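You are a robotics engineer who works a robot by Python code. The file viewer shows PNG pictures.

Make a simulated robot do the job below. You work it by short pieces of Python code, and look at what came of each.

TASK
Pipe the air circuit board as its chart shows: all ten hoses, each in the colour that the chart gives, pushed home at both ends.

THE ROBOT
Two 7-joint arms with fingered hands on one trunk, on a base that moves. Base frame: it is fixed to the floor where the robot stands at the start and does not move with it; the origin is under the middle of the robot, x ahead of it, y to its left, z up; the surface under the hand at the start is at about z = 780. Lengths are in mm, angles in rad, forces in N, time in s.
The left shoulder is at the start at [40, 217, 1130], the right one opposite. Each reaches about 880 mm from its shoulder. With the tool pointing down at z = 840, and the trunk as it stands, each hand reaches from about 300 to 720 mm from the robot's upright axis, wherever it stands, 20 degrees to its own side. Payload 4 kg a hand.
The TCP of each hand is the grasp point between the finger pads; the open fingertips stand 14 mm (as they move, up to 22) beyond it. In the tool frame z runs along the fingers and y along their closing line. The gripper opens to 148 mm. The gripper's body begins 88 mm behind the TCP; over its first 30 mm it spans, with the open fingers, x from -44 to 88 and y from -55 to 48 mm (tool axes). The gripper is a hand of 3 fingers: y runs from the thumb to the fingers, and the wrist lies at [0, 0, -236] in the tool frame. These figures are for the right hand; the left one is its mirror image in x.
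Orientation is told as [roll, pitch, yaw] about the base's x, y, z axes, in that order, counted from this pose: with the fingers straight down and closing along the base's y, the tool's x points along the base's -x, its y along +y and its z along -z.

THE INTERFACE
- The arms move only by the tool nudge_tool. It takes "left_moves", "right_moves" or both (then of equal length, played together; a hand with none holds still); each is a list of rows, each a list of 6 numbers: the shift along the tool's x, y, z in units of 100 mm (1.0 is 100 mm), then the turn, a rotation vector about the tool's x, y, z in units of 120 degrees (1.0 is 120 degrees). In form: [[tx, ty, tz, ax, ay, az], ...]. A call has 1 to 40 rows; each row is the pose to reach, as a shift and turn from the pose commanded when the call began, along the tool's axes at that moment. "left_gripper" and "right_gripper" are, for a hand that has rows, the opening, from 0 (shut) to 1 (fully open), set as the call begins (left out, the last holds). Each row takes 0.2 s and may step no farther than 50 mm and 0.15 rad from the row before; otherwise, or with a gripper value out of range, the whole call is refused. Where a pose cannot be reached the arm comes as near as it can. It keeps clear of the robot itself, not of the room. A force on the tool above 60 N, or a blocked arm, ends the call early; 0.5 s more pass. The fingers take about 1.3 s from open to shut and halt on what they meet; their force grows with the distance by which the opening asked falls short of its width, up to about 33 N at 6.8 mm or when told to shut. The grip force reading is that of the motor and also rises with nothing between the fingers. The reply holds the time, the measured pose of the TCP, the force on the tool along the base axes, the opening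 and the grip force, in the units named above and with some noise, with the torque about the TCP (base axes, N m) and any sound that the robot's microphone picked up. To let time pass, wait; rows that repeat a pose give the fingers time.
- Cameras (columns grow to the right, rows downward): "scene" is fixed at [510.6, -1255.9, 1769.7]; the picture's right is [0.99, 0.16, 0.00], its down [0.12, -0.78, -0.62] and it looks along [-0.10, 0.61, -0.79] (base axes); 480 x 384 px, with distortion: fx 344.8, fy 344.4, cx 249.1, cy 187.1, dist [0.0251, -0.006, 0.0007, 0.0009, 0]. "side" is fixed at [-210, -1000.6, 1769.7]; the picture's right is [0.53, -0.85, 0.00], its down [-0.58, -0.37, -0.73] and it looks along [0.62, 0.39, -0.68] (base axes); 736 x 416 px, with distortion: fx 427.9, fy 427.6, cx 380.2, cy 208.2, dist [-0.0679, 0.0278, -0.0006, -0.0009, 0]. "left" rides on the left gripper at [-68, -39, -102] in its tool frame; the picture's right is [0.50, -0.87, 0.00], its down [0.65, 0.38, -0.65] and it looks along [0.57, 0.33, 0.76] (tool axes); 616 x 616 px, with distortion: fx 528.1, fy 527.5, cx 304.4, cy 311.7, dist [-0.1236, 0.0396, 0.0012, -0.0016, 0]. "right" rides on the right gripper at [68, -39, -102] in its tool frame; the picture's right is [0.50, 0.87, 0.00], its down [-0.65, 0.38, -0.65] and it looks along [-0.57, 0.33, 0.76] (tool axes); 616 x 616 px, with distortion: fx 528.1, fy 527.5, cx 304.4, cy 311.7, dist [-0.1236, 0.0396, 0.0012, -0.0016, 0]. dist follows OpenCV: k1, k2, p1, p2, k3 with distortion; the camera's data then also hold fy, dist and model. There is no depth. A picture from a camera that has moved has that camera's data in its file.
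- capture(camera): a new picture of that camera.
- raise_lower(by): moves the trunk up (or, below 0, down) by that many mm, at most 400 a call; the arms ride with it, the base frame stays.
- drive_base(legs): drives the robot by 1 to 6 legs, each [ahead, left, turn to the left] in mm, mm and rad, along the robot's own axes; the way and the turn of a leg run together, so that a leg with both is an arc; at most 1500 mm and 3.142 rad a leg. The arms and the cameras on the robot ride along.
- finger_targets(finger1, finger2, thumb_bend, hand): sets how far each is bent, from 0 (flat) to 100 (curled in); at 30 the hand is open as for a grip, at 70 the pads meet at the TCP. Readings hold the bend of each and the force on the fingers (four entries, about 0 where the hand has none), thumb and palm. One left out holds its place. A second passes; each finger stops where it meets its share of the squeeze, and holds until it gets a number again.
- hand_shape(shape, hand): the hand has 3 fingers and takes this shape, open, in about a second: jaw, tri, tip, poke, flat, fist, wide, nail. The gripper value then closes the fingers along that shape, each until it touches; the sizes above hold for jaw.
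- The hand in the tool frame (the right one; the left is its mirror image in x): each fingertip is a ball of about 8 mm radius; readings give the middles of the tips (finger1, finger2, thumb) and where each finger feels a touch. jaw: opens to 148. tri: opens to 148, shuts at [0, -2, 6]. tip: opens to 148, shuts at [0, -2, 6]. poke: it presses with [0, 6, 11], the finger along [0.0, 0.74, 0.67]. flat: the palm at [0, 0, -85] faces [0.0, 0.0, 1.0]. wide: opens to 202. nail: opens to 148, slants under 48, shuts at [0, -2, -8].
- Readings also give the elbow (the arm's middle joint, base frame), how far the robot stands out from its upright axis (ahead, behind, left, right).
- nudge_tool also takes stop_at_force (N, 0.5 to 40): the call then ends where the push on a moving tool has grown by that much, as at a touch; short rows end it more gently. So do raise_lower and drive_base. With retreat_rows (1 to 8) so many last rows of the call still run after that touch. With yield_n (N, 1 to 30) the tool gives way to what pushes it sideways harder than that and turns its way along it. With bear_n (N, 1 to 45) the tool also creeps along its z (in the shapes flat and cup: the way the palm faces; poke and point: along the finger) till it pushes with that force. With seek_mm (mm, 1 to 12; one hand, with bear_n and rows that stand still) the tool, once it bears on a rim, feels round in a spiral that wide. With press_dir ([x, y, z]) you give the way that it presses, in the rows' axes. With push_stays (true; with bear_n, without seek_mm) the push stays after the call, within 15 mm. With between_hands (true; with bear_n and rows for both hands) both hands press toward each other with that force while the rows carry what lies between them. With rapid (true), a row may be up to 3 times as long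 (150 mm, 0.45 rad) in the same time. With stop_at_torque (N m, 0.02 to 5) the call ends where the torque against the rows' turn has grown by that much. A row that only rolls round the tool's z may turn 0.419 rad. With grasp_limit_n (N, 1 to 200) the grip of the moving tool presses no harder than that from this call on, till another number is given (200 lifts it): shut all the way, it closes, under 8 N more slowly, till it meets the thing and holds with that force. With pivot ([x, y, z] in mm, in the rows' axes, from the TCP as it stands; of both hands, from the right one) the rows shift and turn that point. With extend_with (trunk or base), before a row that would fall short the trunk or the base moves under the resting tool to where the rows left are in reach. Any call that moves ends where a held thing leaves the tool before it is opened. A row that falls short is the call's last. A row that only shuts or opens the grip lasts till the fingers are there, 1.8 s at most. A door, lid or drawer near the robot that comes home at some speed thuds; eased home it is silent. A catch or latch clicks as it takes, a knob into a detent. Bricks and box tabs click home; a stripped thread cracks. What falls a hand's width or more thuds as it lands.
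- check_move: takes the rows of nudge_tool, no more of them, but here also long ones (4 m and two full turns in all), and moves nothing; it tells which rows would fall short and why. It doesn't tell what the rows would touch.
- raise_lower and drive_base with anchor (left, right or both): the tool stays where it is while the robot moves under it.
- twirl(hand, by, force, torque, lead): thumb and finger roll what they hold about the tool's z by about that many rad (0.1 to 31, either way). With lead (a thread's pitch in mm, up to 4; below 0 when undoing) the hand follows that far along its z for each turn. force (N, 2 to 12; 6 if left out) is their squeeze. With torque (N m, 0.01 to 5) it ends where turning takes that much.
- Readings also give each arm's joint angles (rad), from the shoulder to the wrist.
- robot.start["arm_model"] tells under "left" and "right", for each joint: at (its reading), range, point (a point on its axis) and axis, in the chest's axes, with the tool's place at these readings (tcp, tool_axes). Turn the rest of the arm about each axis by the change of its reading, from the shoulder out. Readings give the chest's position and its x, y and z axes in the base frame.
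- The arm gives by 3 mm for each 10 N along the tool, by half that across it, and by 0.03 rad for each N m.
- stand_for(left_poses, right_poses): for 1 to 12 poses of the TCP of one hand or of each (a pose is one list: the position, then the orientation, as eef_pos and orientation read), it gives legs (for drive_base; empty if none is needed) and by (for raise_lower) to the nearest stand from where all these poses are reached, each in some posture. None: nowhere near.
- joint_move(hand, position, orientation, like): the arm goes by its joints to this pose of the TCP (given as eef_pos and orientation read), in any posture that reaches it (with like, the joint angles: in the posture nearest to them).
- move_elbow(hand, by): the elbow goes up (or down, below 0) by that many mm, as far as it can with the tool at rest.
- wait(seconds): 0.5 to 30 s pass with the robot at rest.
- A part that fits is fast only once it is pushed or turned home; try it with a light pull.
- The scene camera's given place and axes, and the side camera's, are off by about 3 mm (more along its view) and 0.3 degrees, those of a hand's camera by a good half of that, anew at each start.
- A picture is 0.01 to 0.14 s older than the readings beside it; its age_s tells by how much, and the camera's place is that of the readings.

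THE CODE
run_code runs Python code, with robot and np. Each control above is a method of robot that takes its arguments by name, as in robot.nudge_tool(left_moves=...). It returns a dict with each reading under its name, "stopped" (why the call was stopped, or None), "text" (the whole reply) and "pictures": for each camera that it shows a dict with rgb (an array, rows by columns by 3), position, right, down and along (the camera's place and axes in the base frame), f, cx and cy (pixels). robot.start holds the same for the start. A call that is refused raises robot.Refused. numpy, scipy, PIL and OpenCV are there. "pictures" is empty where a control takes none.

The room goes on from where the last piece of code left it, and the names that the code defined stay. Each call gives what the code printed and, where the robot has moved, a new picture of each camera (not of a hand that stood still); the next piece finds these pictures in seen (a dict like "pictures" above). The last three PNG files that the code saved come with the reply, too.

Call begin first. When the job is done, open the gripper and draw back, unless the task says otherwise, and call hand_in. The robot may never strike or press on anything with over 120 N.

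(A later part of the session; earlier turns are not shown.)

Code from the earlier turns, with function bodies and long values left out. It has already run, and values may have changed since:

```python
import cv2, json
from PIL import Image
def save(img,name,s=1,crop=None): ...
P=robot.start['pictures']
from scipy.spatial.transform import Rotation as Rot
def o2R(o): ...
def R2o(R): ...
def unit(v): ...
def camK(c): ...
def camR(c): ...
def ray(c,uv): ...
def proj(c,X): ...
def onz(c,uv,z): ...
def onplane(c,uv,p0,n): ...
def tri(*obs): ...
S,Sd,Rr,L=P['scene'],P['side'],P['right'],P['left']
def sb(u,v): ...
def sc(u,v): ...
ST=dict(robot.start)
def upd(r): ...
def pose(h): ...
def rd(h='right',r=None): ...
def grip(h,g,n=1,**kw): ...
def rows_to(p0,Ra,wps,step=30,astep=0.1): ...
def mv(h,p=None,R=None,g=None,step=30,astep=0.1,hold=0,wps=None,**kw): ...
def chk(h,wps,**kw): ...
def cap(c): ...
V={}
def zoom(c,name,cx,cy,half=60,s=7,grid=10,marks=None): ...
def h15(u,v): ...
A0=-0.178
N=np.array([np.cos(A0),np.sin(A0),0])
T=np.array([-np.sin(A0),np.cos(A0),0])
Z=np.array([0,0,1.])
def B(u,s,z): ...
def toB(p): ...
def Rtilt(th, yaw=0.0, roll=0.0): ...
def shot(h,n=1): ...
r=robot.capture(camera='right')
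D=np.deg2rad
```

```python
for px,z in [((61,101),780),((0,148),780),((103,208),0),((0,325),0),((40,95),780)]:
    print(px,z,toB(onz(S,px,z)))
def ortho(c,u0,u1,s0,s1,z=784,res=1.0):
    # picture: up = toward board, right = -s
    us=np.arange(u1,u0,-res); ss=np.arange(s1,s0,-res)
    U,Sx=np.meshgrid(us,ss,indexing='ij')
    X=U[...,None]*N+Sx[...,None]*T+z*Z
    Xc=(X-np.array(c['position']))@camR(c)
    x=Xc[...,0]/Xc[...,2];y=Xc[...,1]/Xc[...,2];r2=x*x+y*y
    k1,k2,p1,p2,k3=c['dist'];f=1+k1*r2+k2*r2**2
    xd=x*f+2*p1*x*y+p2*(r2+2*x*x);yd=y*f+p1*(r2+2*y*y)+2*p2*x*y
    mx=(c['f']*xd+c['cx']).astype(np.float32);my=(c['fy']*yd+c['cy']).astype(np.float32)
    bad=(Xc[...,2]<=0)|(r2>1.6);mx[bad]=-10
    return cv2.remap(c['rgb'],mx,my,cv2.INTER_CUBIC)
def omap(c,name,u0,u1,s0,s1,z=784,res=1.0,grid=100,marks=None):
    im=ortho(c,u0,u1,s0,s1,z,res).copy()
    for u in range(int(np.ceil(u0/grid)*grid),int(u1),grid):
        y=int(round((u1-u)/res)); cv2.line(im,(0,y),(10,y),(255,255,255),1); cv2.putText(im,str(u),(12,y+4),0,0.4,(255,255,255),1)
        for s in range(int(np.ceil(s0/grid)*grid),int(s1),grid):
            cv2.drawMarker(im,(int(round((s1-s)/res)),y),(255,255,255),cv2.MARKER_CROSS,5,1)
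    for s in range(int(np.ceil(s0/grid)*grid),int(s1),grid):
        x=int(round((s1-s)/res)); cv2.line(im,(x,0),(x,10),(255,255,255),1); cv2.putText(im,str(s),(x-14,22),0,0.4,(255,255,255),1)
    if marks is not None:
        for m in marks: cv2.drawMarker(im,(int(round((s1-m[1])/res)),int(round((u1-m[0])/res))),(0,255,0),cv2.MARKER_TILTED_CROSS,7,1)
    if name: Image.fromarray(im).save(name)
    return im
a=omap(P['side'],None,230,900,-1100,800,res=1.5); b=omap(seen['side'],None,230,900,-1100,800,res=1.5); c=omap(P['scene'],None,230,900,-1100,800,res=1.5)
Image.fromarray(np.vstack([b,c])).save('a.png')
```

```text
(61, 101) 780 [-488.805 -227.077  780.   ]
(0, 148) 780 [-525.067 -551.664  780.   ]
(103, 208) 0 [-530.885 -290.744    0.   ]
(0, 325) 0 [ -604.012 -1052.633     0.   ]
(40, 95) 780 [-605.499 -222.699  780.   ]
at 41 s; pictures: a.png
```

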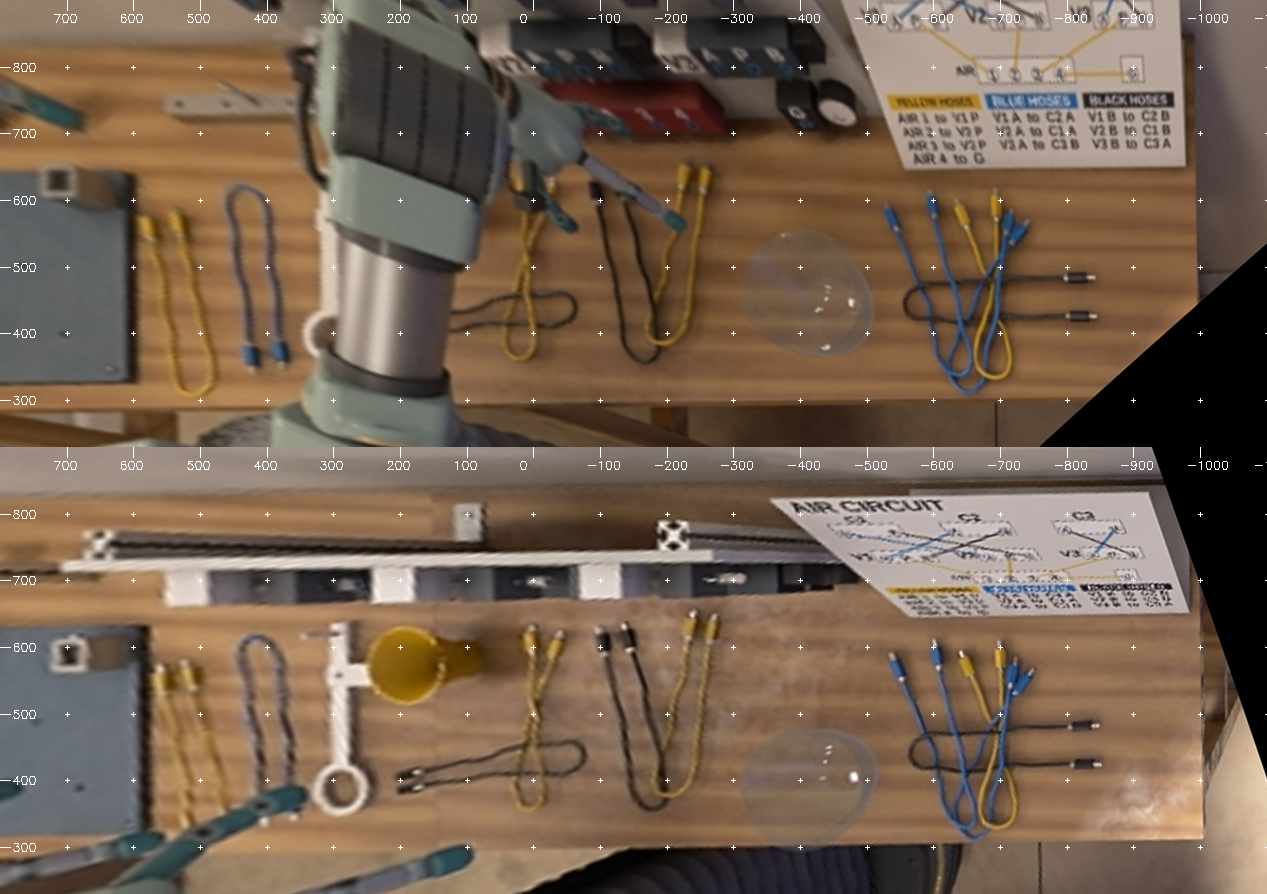

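```python
mv('right',[470,-300,1080],o2R([0,0,0]))
r=upd(robot.drive_base(legs=[[0,0,-0.177],[-110,0,0]]))
print(r['robot x, y, heading'],r['stands out'],r['stopped']); rd('right'); rd('left')
print(chk('right',[(B(480,-230,1000),Rtilt(0,0)),(B(540,-230,1000),Rtilt(D(60),0))]))
```

```text
[-106.0, 19.9, -0.175] [553.0, 276.0, 370.0, 525.0] None
t=45.5 right p=[301.0, -358.7, 1080.0] o=[0.004, 0.005, -0.176] F=[-0.7, 0.2, 0.0] T=[-0.03, 0.0, -0.01] w=147.6 gf=0.1 ff=[0.0, 0.0, 0.1, 0.0, 0.1, 0.0] stop=None
t=45.5 left p=[343.4, 0.5, 1156.2] o=[0.002, 0.004, -0.175] F=[0.2, 0.4, 0.4] T=[-0.01, -0.01, 0.0] w=147.9 gf=0.1 ff=[0.1, 0.1, 0.1, 0.1, 0.1, 0.0] stop=None
right hand would fall short: row 11, 12 (row 11: joint 1, 2 at its end (1 is at the shoulder); short by 7.0 mm and 0.052 rad; another posture of the arm reaches the last pose; with extend_with the robot looks for a place from which the rows are in reach)
right fingertips at the last pose, as now bent (base frame): [[462.0, -389.0, 963.0], [487.0, -250.0, 963.0], [534.0, -330.0, 1070.0]]
at 46 s; pictures: scene, right, left, side
```

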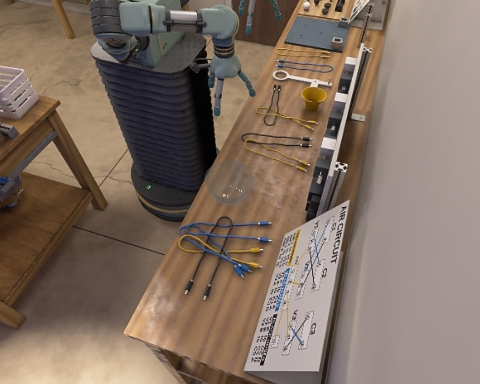

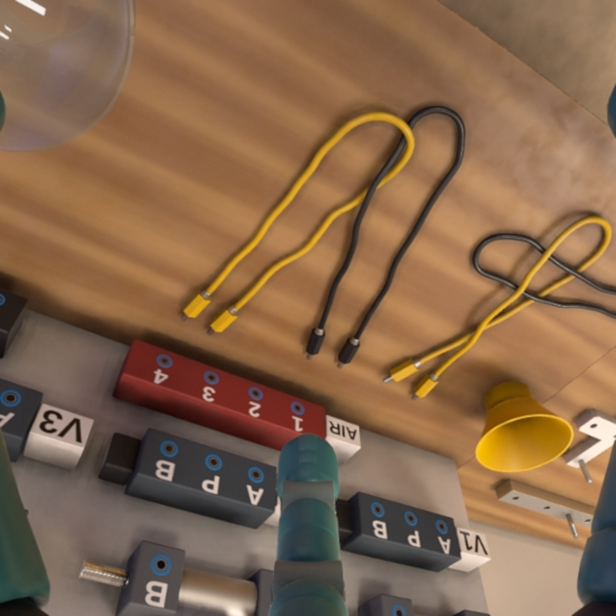

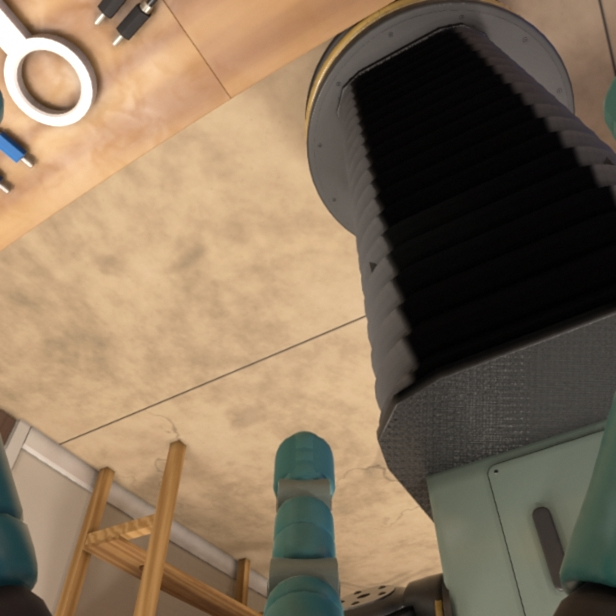

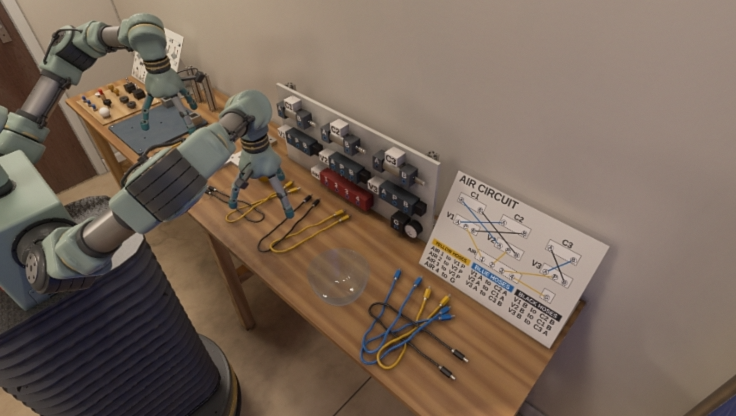

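```python
AM=robot.start['arm_model']
def chest():
    return np.array(ST['chest position'],float), np.array(ST['chest axes'],float).T
def fk(h,q,ch=None):
    m=AM[h];R=np.eye(3);t=np.zeros(3);pts=[];axs=[]
    for i in range(7):
        p=np.array(m['point'][i]);a=unit(m['axis'][i])
        pts.append(R@p+t);axs.append(R@a)
        Ri=Rot.from_rotvec(a*(q[i]-m['at'][i])).as_matrix()
        t=R@(p-Ri@p)+t;R=R@Ri
    cp,cR=ch if ch is not None else chest()
    tp=R@np.array(m['tcp'])+t; tR=R@np.array(m['tool_axes']).T
    return cR@tp+cp, cR@tR, np.array(pts)@cR.T+cp, np.array(axs)@cR.T
def ik(h,p,R,q0,ch=None,it=60):
    q=np.array(q0,float);rg=np.array(AM[h]['range'])
    for k in range(it):
        tp,tR,pts,axs=fk(h,q,ch)
        e=np.r_[(p-tp)/300,Rot.from_matrix(R@tR.T).as_rotvec()]
        if np.linalg.norm(e)<1e-3: return q,True
        J=np.vstack([np.cross(axs,tp-pts).T/300,axs.T])
        dq=J.T@np.linalg.solve(J@J.T+0.002*np.eye(6),e)
        dq*=min(1,0.4/np.abs(dq).max()); q=np.clip(q+dq,rg[:,0]+.02,rg[:,1]-.02)
    return q,False
def sols(h,p,R,n=60,ch=None):
    rg=np.array(AM[h]['range']);rs=np.random.RandomState(0);out=[]
    for i in range(n):
        q,ok=ik(h,p,R,rs.uniform(rg[:,0],rg[:,1]),ch)
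        if ok: out.append((float(np.min(np.minimum(q-rg[:,0],rg[:,1]-q))),q))
    out.sort(key=lambda a:-a[0]);return out
for h in ['left','right']:
    print(ST[h+'_joint angles'],ST[h+'_elbow']); f=fk(h,ST[h+'_joint angles']); print(f[0],pose(h)[0],f[2][3])
for h,u,s,z in [('right',600,-230,790),('right',660,-230,1020),('left',600,50,790)]:
    print(h,u,s,z)
    for m,q in sols(h,B(u,s,z),Rtilt(D(60)))[:12]:
        print(round(m,2),q,toB(fk(h,q)[2][3]).round())
```

```text
[2.161, 0.337, -1.581, 1.541, -1.791, 2.201, -1.091] [272.3, 265.0, 1326.9]
[ 339.636    1.576 1159.6  ] [ 343.4    0.5 1156.2] [ 277.575  265.117 1326.5  ]
[-0.616, 2.424, 0.703, 1.71, -1.421, 1.662, 1.691] [37.4, -456.8, 1349.5]
[ 297.359 -357.061 1084.256] [ 301.  -358.7 1080. ] [  37.209 -454.755 1352.201]
right 600 -230 790
1.01 [ 0.871  0.616 -1.132  1.499  0.378 -1.015 -1.723] [ 180. -405.  938.]
0.96 [ 0.754  0.556 -0.911  1.498  0.38  -1.033 -1.908] [ 166. -388.  908.]
0.9 [ 0.678  0.496 -0.752  1.498  0.379 -1.047 -2.049] [ 156. -372.  886.]
0.69 [ 0.572  0.359 -0.479  1.498  0.371 -1.071 -2.315] [ 141. -331.  853.]
0.64 [ 0.559  0.333 -0.436  1.498  0.369 -1.074 -2.36 ] [ 139. -324.  849.]
0.47 [ 0.518  0.229 -0.272  1.498  0.359 -1.087 -2.536] [ 133. -291.  834.]
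0.33 [ 1.501  0.553 -2.239  1.498  0.318 -0.936 -0.814] [ 253. -387. 1089.]
0.2 [ 1.562  0.506 -2.366  1.498  0.305 -0.929 -0.69 ] [ 261. -374. 1106.]
0.15 [ 0.492  0.029  0.007  1.498  0.333 -1.102 -2.853] [ 130. -227.  823.]
0.07 [ 1.616  0.45  -2.492  1.498  0.291 -0.923 -0.559] [ 269. -358. 1121.]
0.07 [ 0.593 -0.33   0.542  1.499  0.272 -1.105  2.833] [ 148. -112.  854.]
0.03 [ 0.534 -0.209  0.344  1.499  2.836  1.109 -0.696] [ 138. -150.  835.]
right 660 -230 1020
0.94 [ 1.225  0.537 -0.909  1.449  0.9   -1.382 -2.023] [ 244. -382. 1037.]
0.8 [ 1.085  0.402 -0.583  1.449  0.81  -1.51  -2.203] [ 246. -343.  992.]
0.72 [ 1.043  0.333 -0.456  1.449  0.763 -1.553 -2.286] [ 247. -323.  977.]
0.68 [ 1.029  0.307 -0.411  1.45   0.744 -1.568 -2.317] [ 247. -315.  972.]
0.46 [ 1.884  0.575 -2.104  1.449  0.978 -0.834 -1.475] [ 241. -392. 1214.]
0.44 [ 0.976  0.105 -0.102  1.448  0.588 -1.633 -2.561] [ 249. -251.  951.]
0.29 [ 0.974 -0.009  0.061  1.448  0.488 -1.642 -2.708] [ 250. -214.  949.]
0.25 [ 0.977 -0.049  0.118  1.449  2.608  1.641 -0.604] [ 250. -202.  951.]
0.24 [ 0.976 -0.035  0.098  1.449  2.621  1.642 -0.586] [ 250. -206.  950.]
0.23 [ 1.005 -0.176  0.307  1.449  2.5    1.619 -0.766] [ 251. -161.  960.]
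0.22 [ 0.974 -0.009  0.06   1.449  2.644  1.643 -0.552] [ 250. -215.  949.]
0.19 [ 1.718  0.63  -1.801  1.45  -2.675  0.987  0.989] [ 242. -407. 1169.]
left 600 50 790
0.65 [ 1.021  0.252 -1.386  1.355  0.383 -1.298 -1.397] [241. 280. 945.]
0.63 [ 1.309  0.233 -1.894  1.355  0.545 -1.249 -1.005] [ 278.  274. 1027.]
0.52 [ 1.392  0.199 -2.046  1.356  0.586 -1.218 -0.888] [ 286.  263. 1051.]
0.49 [ 0.706  0.086 -0.779  1.355  0.138 -1.245 -1.93 ] [184. 227. 865.]
0.46 [ 0.681  0.059 -0.72   1.356  0.113 -1.233 -1.988] [178. 219. 860.]
0.34 [ 0.597 -0.062 -0.493  1.356  0.012 -1.172 -2.223] [157. 180. 844.]
0.31 [ 0.65   0.02  -0.643  1.354  2.551  1.213  0.407] [171. 207. 853.]
0.27 [ 0.713  0.093 -0.794  1.355  2.596  1.248  0.535] [186. 230. 867.]
0.23 [ 0.761  0.135 -0.896  1.355  2.628  1.266  0.62 ] [196. 243. 878.]
0.21 [ 0.545 -0.188 -0.289  1.355  2.471  1.099  0.1  ] [140. 140. 839.]
0.18 [ 1.555  0.077 -2.383  1.355  0.66  -1.122 -0.622] [ 296.  225. 1102.]
0.15 [ 0.53  -0.249 -0.195  1.355 -0.113 -1.062 -2.553] [134. 121. 840.]
at 46 s; pictures: none, as the robot has not moved
```

```python
QN=np.array([1.4,0.7,-1.5,1.5,0.9,-1.3,-1.5])
for h,s in [('right',-230),('left',100)]:
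  for u,z,th,yaw in [(500,1000,60,0),(500,1000,30,0),(500,1000,0,0),(500,790,0,0),(500,790,0,90),(500,790,0,-90),(400,790,60,0),(600,790,60,30),(600,790,60,-30),(600,790,60,60),(600,790,60,-60)]:
    q,ok=ik(h,B(u,s,z),Rtilt(D(th),D(yaw)),QN); print(h,u,z,th,yaw,ok,q,toB(fk(h,q)[2][3]).round())
p=B(470,-280,1080);R=Rtilt(D(50))
q,ok=ik('right',p,R,QN);print(q,ok)
r=upd(robot.joint_move(hand='right',position=list(p),orientation=list(R2o(R)),like=list(q)))
rd();print(r['right_joint angles'],r['right_elbow'])
```

```text
right 500 1000 60 0 True [ 1.462  0.903 -1.471  2.158  0.972 -1.573 -1.312] [ 180. -484. 1106.]
right 500 1000 30 0 True [ 1.688  0.771 -1.502  1.779  1.759 -1.705 -1.598] [ 212. -449. 1165.]
right 500 1000 0 0 True [ 1.789  0.506 -1.642  1.124  2.43  -2.074 -1.818] [ 258. -366. 1200.]
right 500 790 0 0 True [ 1.418  0.505 -1.631  1.123  2.01  -1.665 -2.011] [ 261. -366. 1077.]
right 500 790 0 90 False [ 0.964  0.261 -0.471  1.127  1.577 -2.527 -2.982] [ 239. -297.  949.]
right 500 790 0 -90 True [ 1.262  0.49  -1.291  1.123  1.883 -1.904 -0.363] [ 254. -362. 1036.]
right 400 790 60 0 True [ 0.936  0.926 -1.652  2.23   0.279 -1.569 -1.01 ] [ 126. -490.  984.]
right 600 790 60 30 True [ 1.269  0.753 -1.8    1.292  0.576 -0.086 -2.177] [ 203. -444. 1039.]
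right 600 790 60 -30 True [ 1.129  0.402 -1.536  1.323  0.628 -1.651 -0.915] [ 246. -331.  982.]
right 600 790 60 60 True [ 1.387  0.434 -2.546  0.507  0.34   1.167 -2.3  ] [ 260. -354. 1044.]
right 600 790 60 -60 True [ 1.172  0.014 -1.477  0.639  0.82  -1.871 -0.68 ] [ 269. -191.  990.]
left 500 1000 60 0 True [ 1.466  0.53  -1.478  2.086  1.094 -1.941 -1.02 ] [ 260.  376. 1097.]
left 500 1000 30 0 True [ 1.675  0.46  -1.482  1.711  1.768 -1.845 -1.316] [ 269.  353. 1167.]
left 500 1000 0 0 True [ 1.77   0.242 -1.603  1.034  2.43  -2.074 -1.643] [ 286.  276. 1200.]
left 500 790 0 0 True [ 1.4    0.244 -1.591  1.036  1.984 -1.723 -1.813] [ 287.  276. 1067.]
left 500 790 0 90 True [ 1.269  0.227 -1.288  1.036  1.843 -1.947 -0.175] [ 279.  271. 1030.]
left 500 790 0 -90 False [ 1.063  0.103 -0.75   1.039  1.59  -2.349 -2.982] [261. 235. 971.]
left 400 790 60 0 True [ 0.956  0.536 -1.673  2.159  0.517 -2.    -0.83 ] [198. 378. 937.]
left 600 790 60 30 True [ 1.147  0.082 -1.568  1.092  0.691 -1.764 -0.834] [265. 217. 979.]
left 600 790 60 -30 True [ 1.192  0.549 -1.651  1.364  0.444 -0.428 -1.925] [ 234.  383. 1006.]
left 600 790 60 60 False [ 1.215 -0.217 -1.592  0.533  0.947 -1.949 -0.565] [ 259.  109. 1007.]
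left 600 790 60 -60 True [ 1.502  0.314 -2.546  0.851  0.628  0.76  -2.323] [ 281.  314. 1080.]
[ 1.724  1.018 -1.409  2.109  1.506 -1.645 -1.53 ] True
t=51.3 right p=[413.9, -358.3, 1081.4] o=[-0.873, -0.001, 1.396] F=[0.2, -0.1, 0.2] T=[0.01, 0.01, -0.02] w=147.6 gf=0.0 ff=[0.1, 0.1, 0.1, 0.1, 0.0, 0.0] stop=None
[1.728, 1.016, -1.393, 2.115, 1.525, -1.665, -1.524] [51.2, -529.9, 1169.8]
at 51 s; pictures: scene, right, side
```

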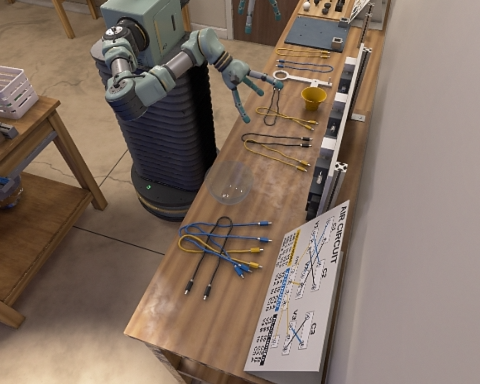

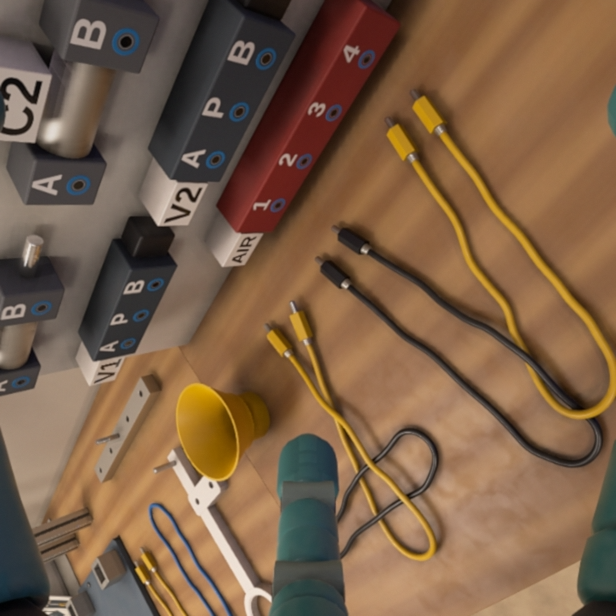

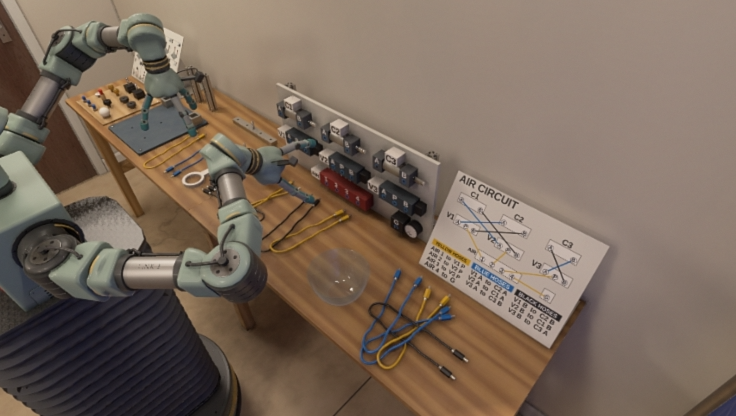

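```python
CV=[]
views=[(540,-230,1000,65,0,0),(570,-230,960,75,-25,0),(560,-120,1000,75,-10,25),(560,-60,1040,80,0,-30),(570,-200,1050,80,-20,-50),(560,-380,1040,80,-25,-20),(570,-470,1020,80,-20,0),(560,-450,1000,60,-10,30),(560,-330,980,60,10,50),(540,-250,1000,40,-30,0)]
for u,s,z,th,yw,ro in views:
    w=[(B(u,s,z),Rtilt(D(th),D(yw),D(ro)))]
    t=chk('right',w)
    if 'every row' not in t: print('skip',u,s,z,t[:150]); continue
    mv('right',wps=w); robot.wait(seconds=0.5)
    upd(robot.wait(seconds=0.5)); c=robot.capture(camera='right')['pictures']['right']; c=dict(c); c['tp'],c['tR']=pose('right'); CV.append(c)
    print(ST['right_joint angles'],toB(ST['right_elbow']).round())
ims=[cv2.resize(c['rgb'],(308,308),interpolation=cv2.INTER_AREA) for c in CV]
while len(ims)%4: ims.append(np.zeros_like(ims[0]))
Image.fromarray(np.vstack([np.hstack(ims[i:i+4]) for i in range(0,len(ims),4)])).save('a.png')
c=CV[0]; print(c['tR'].T@(c['position']-c['tp']), c['tR'].T@camR(c))
c=CV[3]; print(c['tR'].T@(c['position']-c['tp']), c['tR'].T@camR(c))
```

```text
[1.398, 0.86, -1.429, 2.051, 0.817, -1.482, -1.37] [ 182. -473. 1085.]
[1.22, 0.56, -1.398, 1.808, 0.653, -2.039, -0.911] [ 235. -385. 1020.]
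[1.211, 0.511, -1.333, 1.946, 0.525, -1.784, -0.763] [ 244. -368. 1020.]
[1.484, 0.349, -1.621, 1.866, 0.689, -1.957, -1.398] [ 282. -312. 1094.]
[1.497, 0.469, -1.637, 1.817, 0.894, -2.304, -1.492] [ 268. -354. 1103.]
[1.506, 0.901, -1.634, 1.901, 0.635, -1.799, -1.279] [ 181. -484. 1115.]
[1.445, 1.126, -1.606, 1.777, 0.349, -1.168, -1.203] [ 114. -535. 1105.]
[1.614, 1.239, -1.709, 1.635, 1.061, -0.511, -1.7] [  77. -555. 1131.]
[1.335, 1.136, -1.468, 1.55, 2.208, -0.318, -2.808] [ 103. -533. 1095.]
[1.983, 0.548, -2.065, 1.682, 1.63, -1.56, -0.958] [ 231. -384. 1253.]
[  68.026  -39.117 -103.082] [[ 0.5   -0.655 -0.567]
 [ 0.866  0.377  0.328]
 [-0.001 -0.655  0.755]]
[  67.521  -39.379 -102.586] [[ 0.5   -0.656 -0.566]
 [ 0.866  0.378  0.327]
 [-0.    -0.653  0.757]]
at 81 s; pictures: scene, right, side, a.png
```

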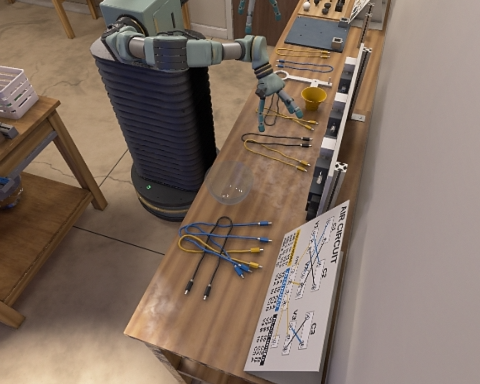

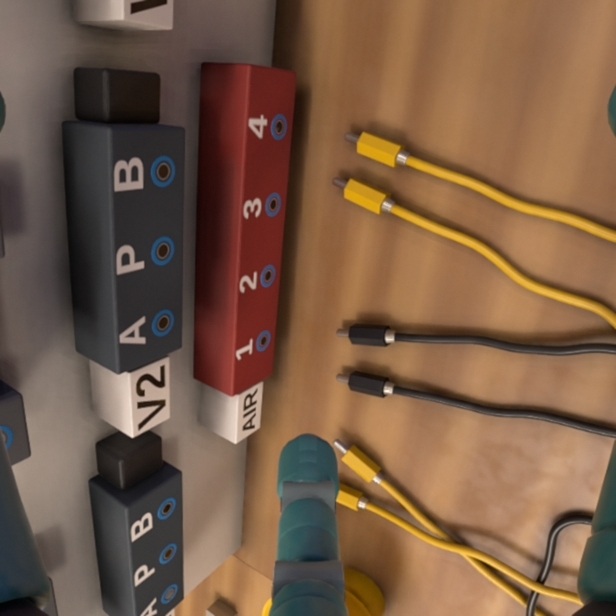

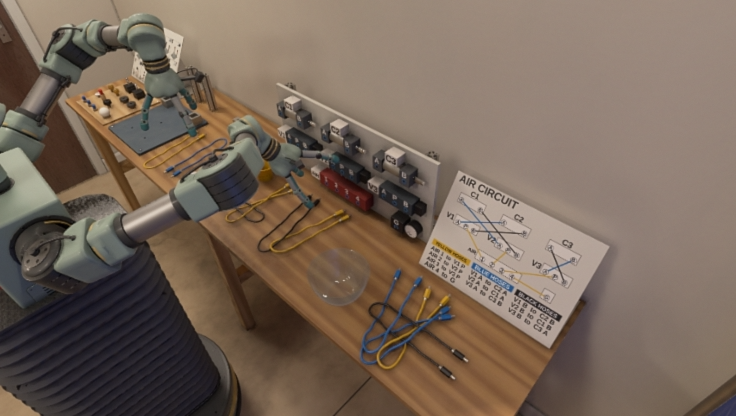

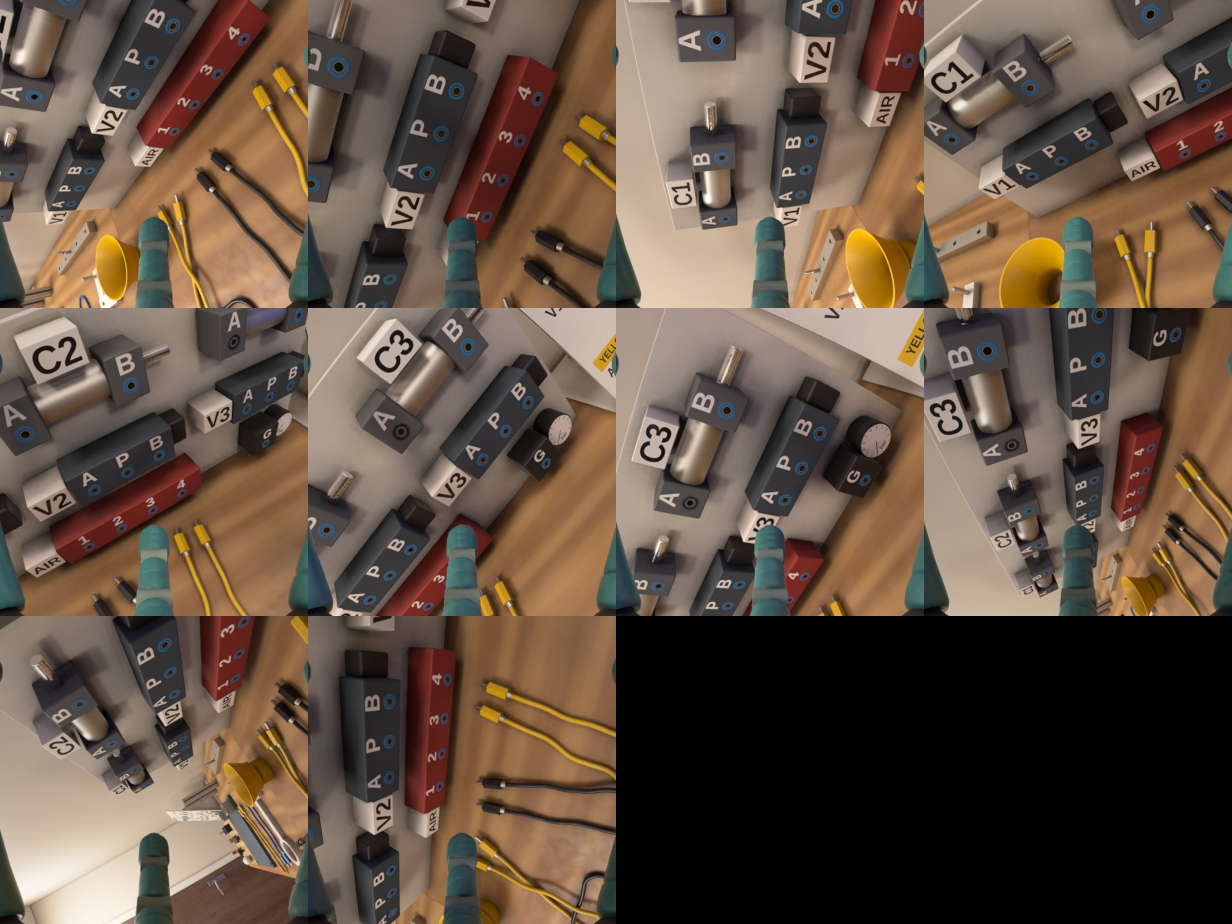

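```python
def remapX(c,X):
    Xc=(X-np.array(c['position']))@camR(c)
    x=Xc[...,0]/Xc[...,2];y=Xc[...,1]/Xc[...,2];r2=x*x+y*y
    k1,k2,p1,p2,k3=c['dist'];f=1+k1*r2+k2*r2**2
    xd=x*f+2*p1*x*y+p2*(r2+2*x*x);yd=y*f+p1*(r2+2*y*y)+2*p2*x*y
    mx=(c['f']*xd+c['cx']).astype(np.float32);my=(c['fy']*yd+c['cy']).astype(np.float32)
    bad=(Xc[...,2]<=0)|(r2>1.6);mx[bad]=-10
    return cv2.remap(c['rgb'],mx,my,cv2.INTER_CUBIC)
def front(c,s0,s1,z0,z1,u=683,res=1.):
    zs=np.arange(z1,z0,-res); ss=np.arange(s1,s0,-res)
    Zz,Sx=np.meshgrid(zs,ss,indexing='ij')
    return remapX(c,u*N+Sx[...,None]*T+Zz[...,None]*Z)
ims=[front(CV[i],-560,120,780,1080,res=0.8) for i in (3,4,6)]
Image.fromarray(np.vstack(ims)).save('a.png')
zoom(CV[5],'b.png',185,245,50,6)
```

```text
b.png origin 135 195 scale 6
at 81 s; pictures: a.png, b.png
```

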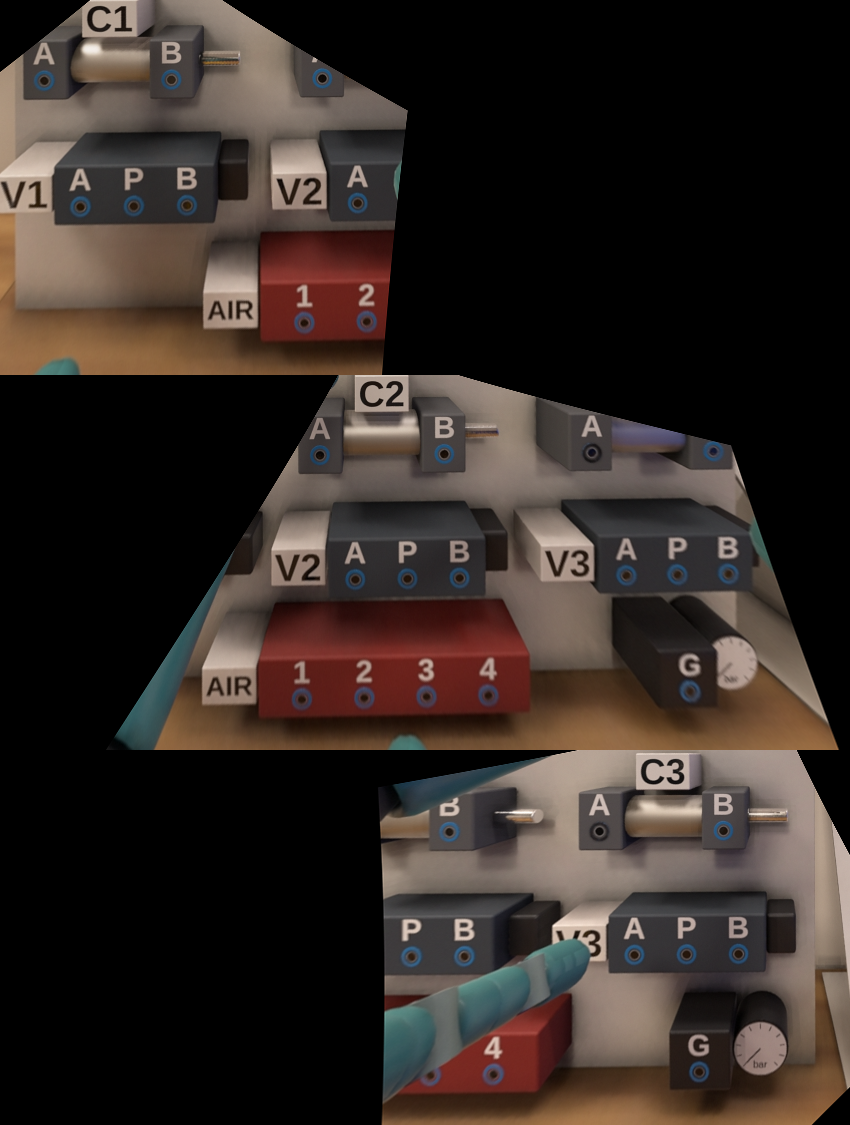

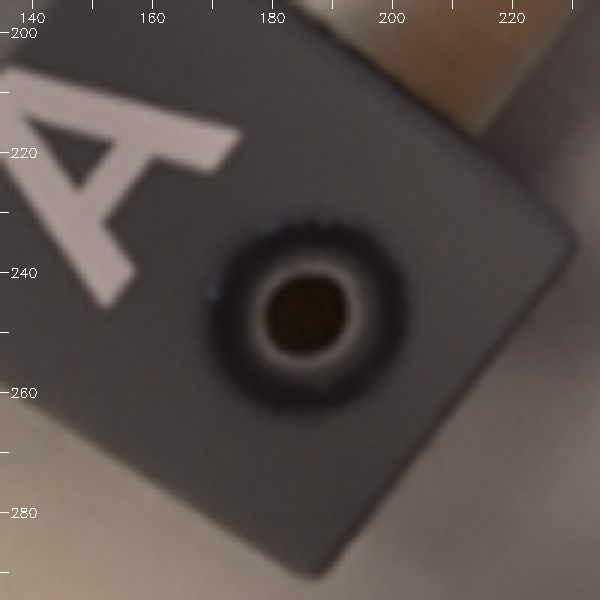

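```python
from scipy.optimize import least_squares
def f2b(x,y,row): return (120-x*0.8, 1080-(y-375*row)*0.8)
PI={'C1A':f2b(44,80,0),'C1B':f2b(171,79,0),'V1A':f2b(80,206,0),'V1P':f2b(133,205,0),'V1B':f2b(186,205,0),
'C2A':f2b(320,454,1),'C2B':f2b(444,453,1),'V2A':f2b(355,579,1),'V2P':f2b(407,578,1),'V2B':f2b(459,577,1),
'A1':f2b(302,698,1),'A2':f2b(364,697,1),'A3':f2b(426,696,1),'A4':f2b(488,695,1),
'C3A':f2b(599,831,2),'C3B':f2b(723,830,2),'V3A':f2b(634,955,2),'V3P':f2b(686,954,2),'V3B':f2b(738,954,2),'G':f2b(699,1072,2)}
PORT={k:B(683,*v) for k,v in PI.items()}
RES=0.2
yy,xx=np.mgrid[-40:41,-40:41]*RES; rr=np.hypot(xx,yy)
def findring(c,X,win=6):
    u,s,z=toB(X);h=win+8.1
    im=front(c,s-h,s+h,z-h,z+h,u,RES).astype(np.float32)
    if (im.sum(2)==0).mean()>0.0: return None
    sm=lambda a:cv2.GaussianBlur(a.astype(np.float32),(0,0),2.0)
    g=im.mean(2); bl=im[...,2]-im[...,0]
    t1=sm(np.where(rr<3.1,0,1.0))[20:61,20:61]
    t2=sm(((rr>4.8)&(rr<7.6))*1.0)
    m1=cv2.matchTemplate(g,t1,cv2.TM_CCOEFF_NORMED)[20:-20,20:-20]; m2=cv2.matchTemplate(bl,t2,cv2.TM_CCOEFF_NORMED)
    m=m1+0.5*m2
    j,i=np.unravel_index(m.argmax(),m.shape)
    if min(i,j)==0 or j==m.shape[0]-1 or i==m.shape[1]-1: return None
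    di=(m[j,i-1]-m[j,i+1])/(2*(m[j,i-1]-2*m[j,i]+m[j,i+1])); dj=(m[j-1,i]-m[j+1,i])/(2*(m[j-1,i]-2*m[j,i]+m[j+1,i]))
    Xn=B(u,s+h-(i+di+40)*RES,z+h-(j+dj+40)*RES)
    return proj(c,Xn),m1[j,i],m2[j,i],Xn
def observe(views):
    obs=[]
    for i,c in enumerate(views):
        for k,X in PORT.items():
            d=X-c['position']
            if unit(d)@N<0.45 or np.linalg.norm(d)>450: continue
            f=findring(c,X)
            if f is None: continue
            if f[1]>0.8 and (f[2]>0.45 or k=='C3A'): obs.append((i,k,f[0]))
    return obs
def corr(c,m,e=np.zeros(6)):
    d=dict(c);R=camR(c)
    d['position']=np.array(c['position'])+R@m[:3]+e[:3]
    R2=Rot.from_rotvec(e[3:]/1000).as_matrix()@R@Rot.from_rotvec(m[3:]/1000).as_matrix()
    d['right'],d['down'],d['along']=R2.T
    return d
CV+= [V['a'],V['b']]
obs=observe(CV); print(len(obs),{k:sum(o[1]==k for o in obs) for k in PORT})
keys=list(PORT)
def resid(x):
    m=x[:6];Pp=x[6:66].reshape(-1,3);E=x[66:].reshape(-1,6)
    cs=[corr(c,m,e) for c,e in zip(CV,E)]
    r=[(proj(cs[i],Pp[keys.index(k)])-uv)/0.3 for i,k,uv in obs]
    return np.r_[np.ravel(r),m/np.array([2,2,2,3,3,3]),(E/np.array([.3,.3,.3,1.2,1.2,1.2])).ravel(),(Pp-np.array([PORT[k] for k in keys])).ravel()/20]
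x0=np.r_[np.zeros(6),np.ravel([PORT[k] for k in keys]),np.zeros(6*len(CV))]
sol=least_squares(resid,x0,loss='soft_l1');x=sol.x
cov=np.linalg.inv(sol.jac.T@sol.jac);sd=np.sqrt(np.diag(cov))
print('mount',x[:6],sd[:6],'rms px',np.sqrt(np.mean(resid(x)[:2*len(obs)]**2))*0.3)
print(x[66:].reshape(-1,6))
for i,k in enumerate(keys): print(k,toB(x[6+3*i:9+3*i]).round(1),sd[6+3*i:9+3*i].round(1))
```

```text
97 {'C1A': 2, 'C1B': 2, 'V1A': 3, 'V1P': 4, 'V1B': 6, 'C2A': 5, 'C2B': 4, 'V2A': 9, 'V2P': 9, 'V2B': 8, 'A1': 7, 'A2': 8, 'A3': 7, 'A4': 6, 'C3A': 3, 'C3B': 3, 'V3A': 3, 'V3P': 3, 'V3B': 2, 'G': 3}
mount [-0.348 -0.811  2.917 -1.56  -2.95   1.255] [0.387 0.349 0.463 0.993 1.11  1.187] rms px 0.07909031191258167
[[ 0.767  0.142 -0.426  1.433 -0.45   0.19 ]
 [ 0.362  0.897  0.564 -0.305 -1.27   0.714]
 [-0.118  0.19   0.022 -0.355  0.251  1.03 ]
 [-0.015  0.008 -0.35   0.171  0.541 -0.007]
 [-0.161 -0.292  0.452 -0.634 -0.031 -1.319]
 [-0.177 -0.067 -0.105 -0.19   1.736 -0.352]
 [ 0.054  0.002  0.11  -0.045 -0.825  0.187]
 [ 0.056  0.192  0.085  1.472 -0.689  0.462]
 [-0.006 -0.647 -0.207 -0.956  0.507 -0.762]
 [-0.169 -0.164  0.091 -0.205  0.432 -1.295]
 [ 0.031 -0.223 -0.041 -0.564 -0.132 -0.62 ]
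 [-0.101  0.137 -0.017  0.213  0.38   0.773]]
C1A [ 684.    85.4 1015. ] [1.1 0.8 0.5]
C1B [ 685.4  -15.3 1014.9] [0.8 0.4 0.4]
V1A [684.   56.9 914.7] [0.9 0.6 0.6]
V1P [684.5  14.7 914.5] [0.7 0.5 0.5]
V1B [685.  -27.6 914.6] [0.6 0.4 0.5]
C2A [ 686.2 -136.1 1014.9] [0.5 0.3 0.4]
C2B [ 687.3 -236.4 1014.9] [0.4 0.3 0.4]
V2A [ 686.3 -164.3  914.9] [0.4 0.3 0.4]
V2P [ 686.8 -206.4  914.8] [0.4 0.3 0.4]
V2B [ 687.3 -248.4  914.8] [0.4 0.3 0.4]
A1 [ 685.8 -121.1  819.6] [0.5 0.3 0.5]
A2 [ 686.3 -171.3  819.7] [0.5 0.3 0.5]
A3 [ 687.1 -221.4  819.5] [0.5 0.3 0.5]
A4 [ 687.6 -271.5  819.6] [0.5 0.3 0.5]
C3A [ 688.8 -356.6 1014.8] [0.5 0.3 0.4]
C3B [ 690.1 -456.8 1014.6] [0.6 0.4 0.4]
V3A [ 689.2 -384.5  914.4] [0.6 0.3 0.5]
V3P [ 689.6 -426.7  914.4] [0.6 0.3 0.5]
V3B [ 690.2 -468.7  914.3] [0.7 0.4 0.6]
G [ 689.9 -436.6  819. ] [0.7 0.4 0.7]
at 81 s; pictures: none, as the robot has not moved
```

```python
MOUNT={'right':x[:6].copy(),'left':np.zeros(6)}
PORT={k:x[6+3*i:9+3*i].copy() for i,k in enumerate(keys)}
Pp=np.array(list(PORT.values())); k_=np.polyfit(Pp[:,1],Pp[:,0],1); A0=-np.arctan(k_[0]); print(A0)
N=np.array([np.cos(A0),np.sin(A0),0]);T=np.array([-np.sin(A0),np.cos(A0),0])
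for k in keys: print(k,toB(PORT[k]).round(1),end='; ')
mv('right',B(470,-420,1080),Rtilt(D(45)))
p=B(450,130,1100);R=Rtilt(D(50))
q,ok=ik('left',p,R,QN);print(q,ok)
r=upd(robot.joint_move(hand='left',position=list(p),orientation=list(R2o(R)),like=list(q)))
CL=[]
views=[(560,60,1040,75,0,0),(570,20,1020,80,25,0),(560,-40,1000,75,10,-25),(560,-100,1040,80,0,30),(570,0,1060,80,20,50),(570,-120,980,65,20,0),(560,0,1020,60,-10,-50),(540,-60,1000,40,30,0)]
for u,s,z,th,yw,ro in views:
    w=[(B(u,s,z),Rtilt(D(th),D(yw),D(ro)))]
    t=chk('left',w)
    if 'every row' not in t: print('skip',u,s,z,t[:150]); continue
    mv('left',wps=w); robot.wait(seconds=0.5)
    upd(robot.wait(seconds=0.5)); c=robot.capture(camera='left')['pictures']['left']; c=dict(c); CL.append(c)
    print(ST['left_joint angles'],toB(ST['left_elbow']).round())
obsL=observe(CL);print(len(obsL))
def residL(x):
    m=x[:6];E=x[6:].reshape(-1,6)
    cs=[corr(c,m,e) for c,e in zip(CL,E)]
    r=[(proj(cs[i],PORT[k])-uv)/0.4 for i,k,uv in obsL]
    return np.r_[np.ravel(r),m/np.array([2,2,2,3,3,3]),(E/np.array([.3,.3,.3,1.2,1.2,1.2])).ravel()]
sol=least_squares(residL,np.zeros(6+6*len(CL)),loss='soft_l1');xl=sol.x
print(xl[:6],np.sqrt(np.mean(residL(xl)[:2*len(obsL)]**2))*0.4);print(xl[6:].reshape(-1,6))
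MOUNT['left']=xl[:6].copy()
```

```text
-0.1665458027728772
C1A [ 685.    77.5 1015. ]; C1B [ 685.1  -23.2 1014.9]; V1A [684.6  49.1 914.7]; V1P [684.7   6.8 914.5]; V1B [684.6 -35.5 914.6]; C2A [ 684.6 -144.  1014.9]; C2B [ 684.5 -244.3 1014.9]; V2A [ 684.4 -172.2  914.9]; V2P [ 684.4 -214.2  914.8]; V2B [ 684.4 -256.3  914.8]; A1 [ 684.4 -129.   819.6]; A2 [ 684.3 -179.1  819.7]; A3 [ 684.5 -229.2  819.5]; A4 [ 684.5 -279.4  819.6]; C3A [ 684.7 -364.4 1014.8]; C3B [ 684.8 -464.6 1014.6]; V3A [ 684.7 -392.4  914.4]; V3P [ 684.7 -434.5  914.4]; V3B [ 684.8 -476.6  914.3]; G [ 684.9 -444.5  819. ]; [ 1.777  0.621 -1.418  2.146  1.665 -2.033 -0.995] True
[1.497, 0.422, -1.574, 1.906, 0.749, -1.805, -1.021] [ 278.  337. 1110.]
[1.318, 0.023, -1.452, 1.459, 0.784, -2.386, -0.698] [ 286.  190. 1048.]
[1.3, 0.11, -1.468, 1.655, 0.616, -1.967, -0.56] [ 288.  223. 1038.]
[1.555, -0.073, -1.744, 1.477, 0.812, -1.979, -1.262] [ 293.  156. 1124.]
[1.546, -0.052, -1.693, 1.382, 1.107, -2.454, -1.328] [ 294.  163. 1124.]
[1.431, -0.323, -1.543, 0.97, 0.955, -2.014, -0.845] [ 261.   70. 1090.]
[1.293, 0.534, -1.29, 1.81, 0.724, -0.951, -1.009] [ 250.  373. 1055.]
[1.674, -0.185, -1.574, 1.023, 1.696, -2.105, -0.73] [ 279.  119. 1174.]
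67
[-0.252  0.259  1.73  -1.454  0.123 -2.008] 0.25372469659308533
[[ 0.279  0.423  0.846 -0.614 -0.739  0.798]
 [-0.063  1.27   0.045 -0.048 -0.23   0.264]
 [ 0.292 -0.275  0.039 -2.528 -0.15  -0.22 ]
 [-0.395  0.069 -0.053  0.594  0.241  0.539]
 [-0.038 -0.314 -0.14  -0.076  0.296 -0.893]
 [-0.142 -0.485 -0.221  0.86   0.873 -1.227]
 [-0.131 -0.09   0.018 -0.32   0.223 -1.022]
 [ 0.033  0.231 -0.123  0.971  0.084  0.766]]
at 115 s; pictures: scene, right, left, side
```

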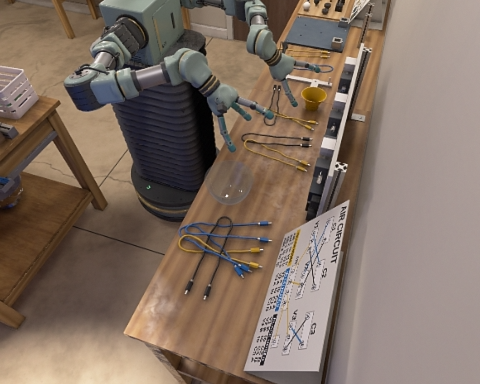

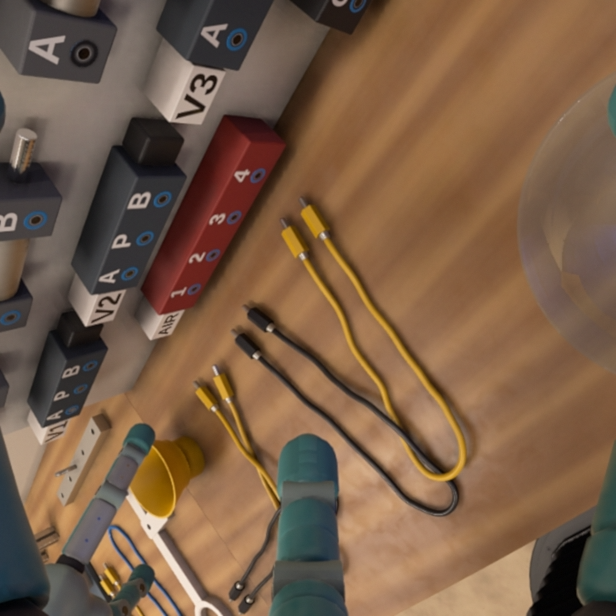

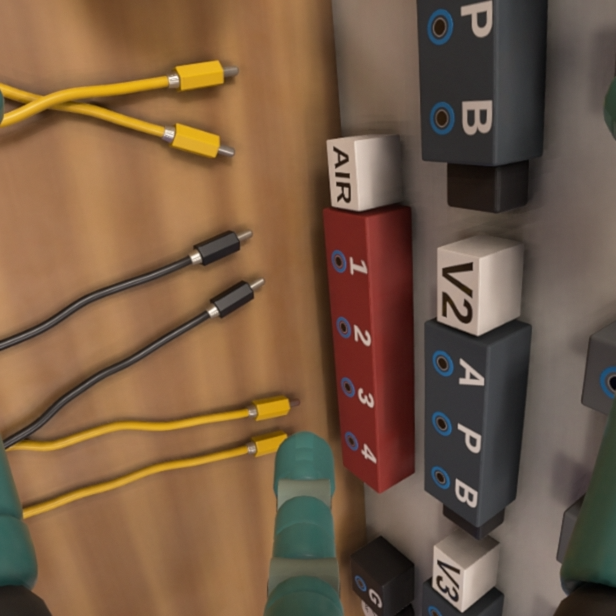

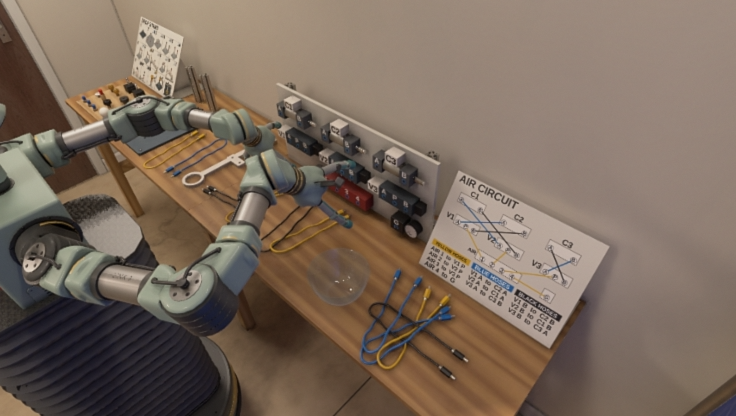

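```python
CT={'right':(np.array([68,-39.2,-102.3]),np.array([[0.5,-0.655,-0.567],[0.866,0.378,0.327],[0,-0.654,0.756]])),
    'left':(np.array([-68,-39.2,-102.3]),np.array([[0.5,0.655,0.567],[-0.866,0.378,0.327],[0,-0.654,0.756]]))}
def shot(h,n=4):
    cs=[robot.capture(camera=h)['pictures'][h] for i in range(n)]
    c=dict(cs[-1]); c['position']=np.mean([k['position'] for k in cs],0)
    R=Rot.from_matrix([camR(k) for k in cs]).mean().as_matrix(); c['right'],c['down'],c['along']=R.T
    c['spread']=np.std([k['position'] for k in cs],0)
    Rc=Rot.from_matrix(CT[h][1]).as_matrix()
    tR=R@Rc.T; tp=c['position']-tR@CT[h][0]
    c=corr(c,MOUNT[h]); c['tp'],c['tR']=tp,tR
    return c
def campose(h,cp,target,zhint):
    # tool pose with camera at cp looking at target, tool z as near zhint as may be
    a=unit(np.array(target)-cp); d=-(np.array(zhint)-a*(a@zhint)); d=unit(d); r=np.cross(d,a)
    R=np.array([r,d,a]).T@Rot.from_matrix(CT[h][1]).as_matrix().T
    return cp-R@CT[h][0],R
p,R=campose('left',B(450,30,1010),B(470,-280,1000),N)
print(toB(p),R2o(R),chk('left',[(p,R)]))
mv('right',B(520,-300,980),Rtilt(D(60)),g=0.1)
mv('left',p,R)
robot.wait(seconds=0.5)
c=shot('left');print(c['spread'],c['tp'],pose('left')[0])
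V['hand']=c
zs=np.arange(1150,900,-0.33);us=np.arange(270,580,0.33)
Zz,U=np.meshgrid(zs,us,indexing='ij')
im=remapX(c,U[...,None]*N-300*T+Zz[...,None]*Z).copy()
for u in range(280,580,20):
    for z in range(920,1150,20): cv2.drawMarker(im,(int((u-270)/.33),int((1150-z)/.33)),(0,255,0) if (u,z)==(520,980) else (255,255,255),0,5,1)
Image.fromarray(im).save('a.png')
```

```text
[ 465.852  -97.898 1005.907] [-1.545  0.501  0.624] every row is in reach
left fingertips at the last pose, as now bent (base frame): [[480.0, -153.0, 936.0], [379.0, -225.0, 1004.0], [479.0, -157.0, 1078.0]]
[0. 0. 0.] [ 443.118 -174.15  1006.359] [ 442.9 -173.7 1005.7]
at 121 s; pictures: scene, right, left, side, a.png
```

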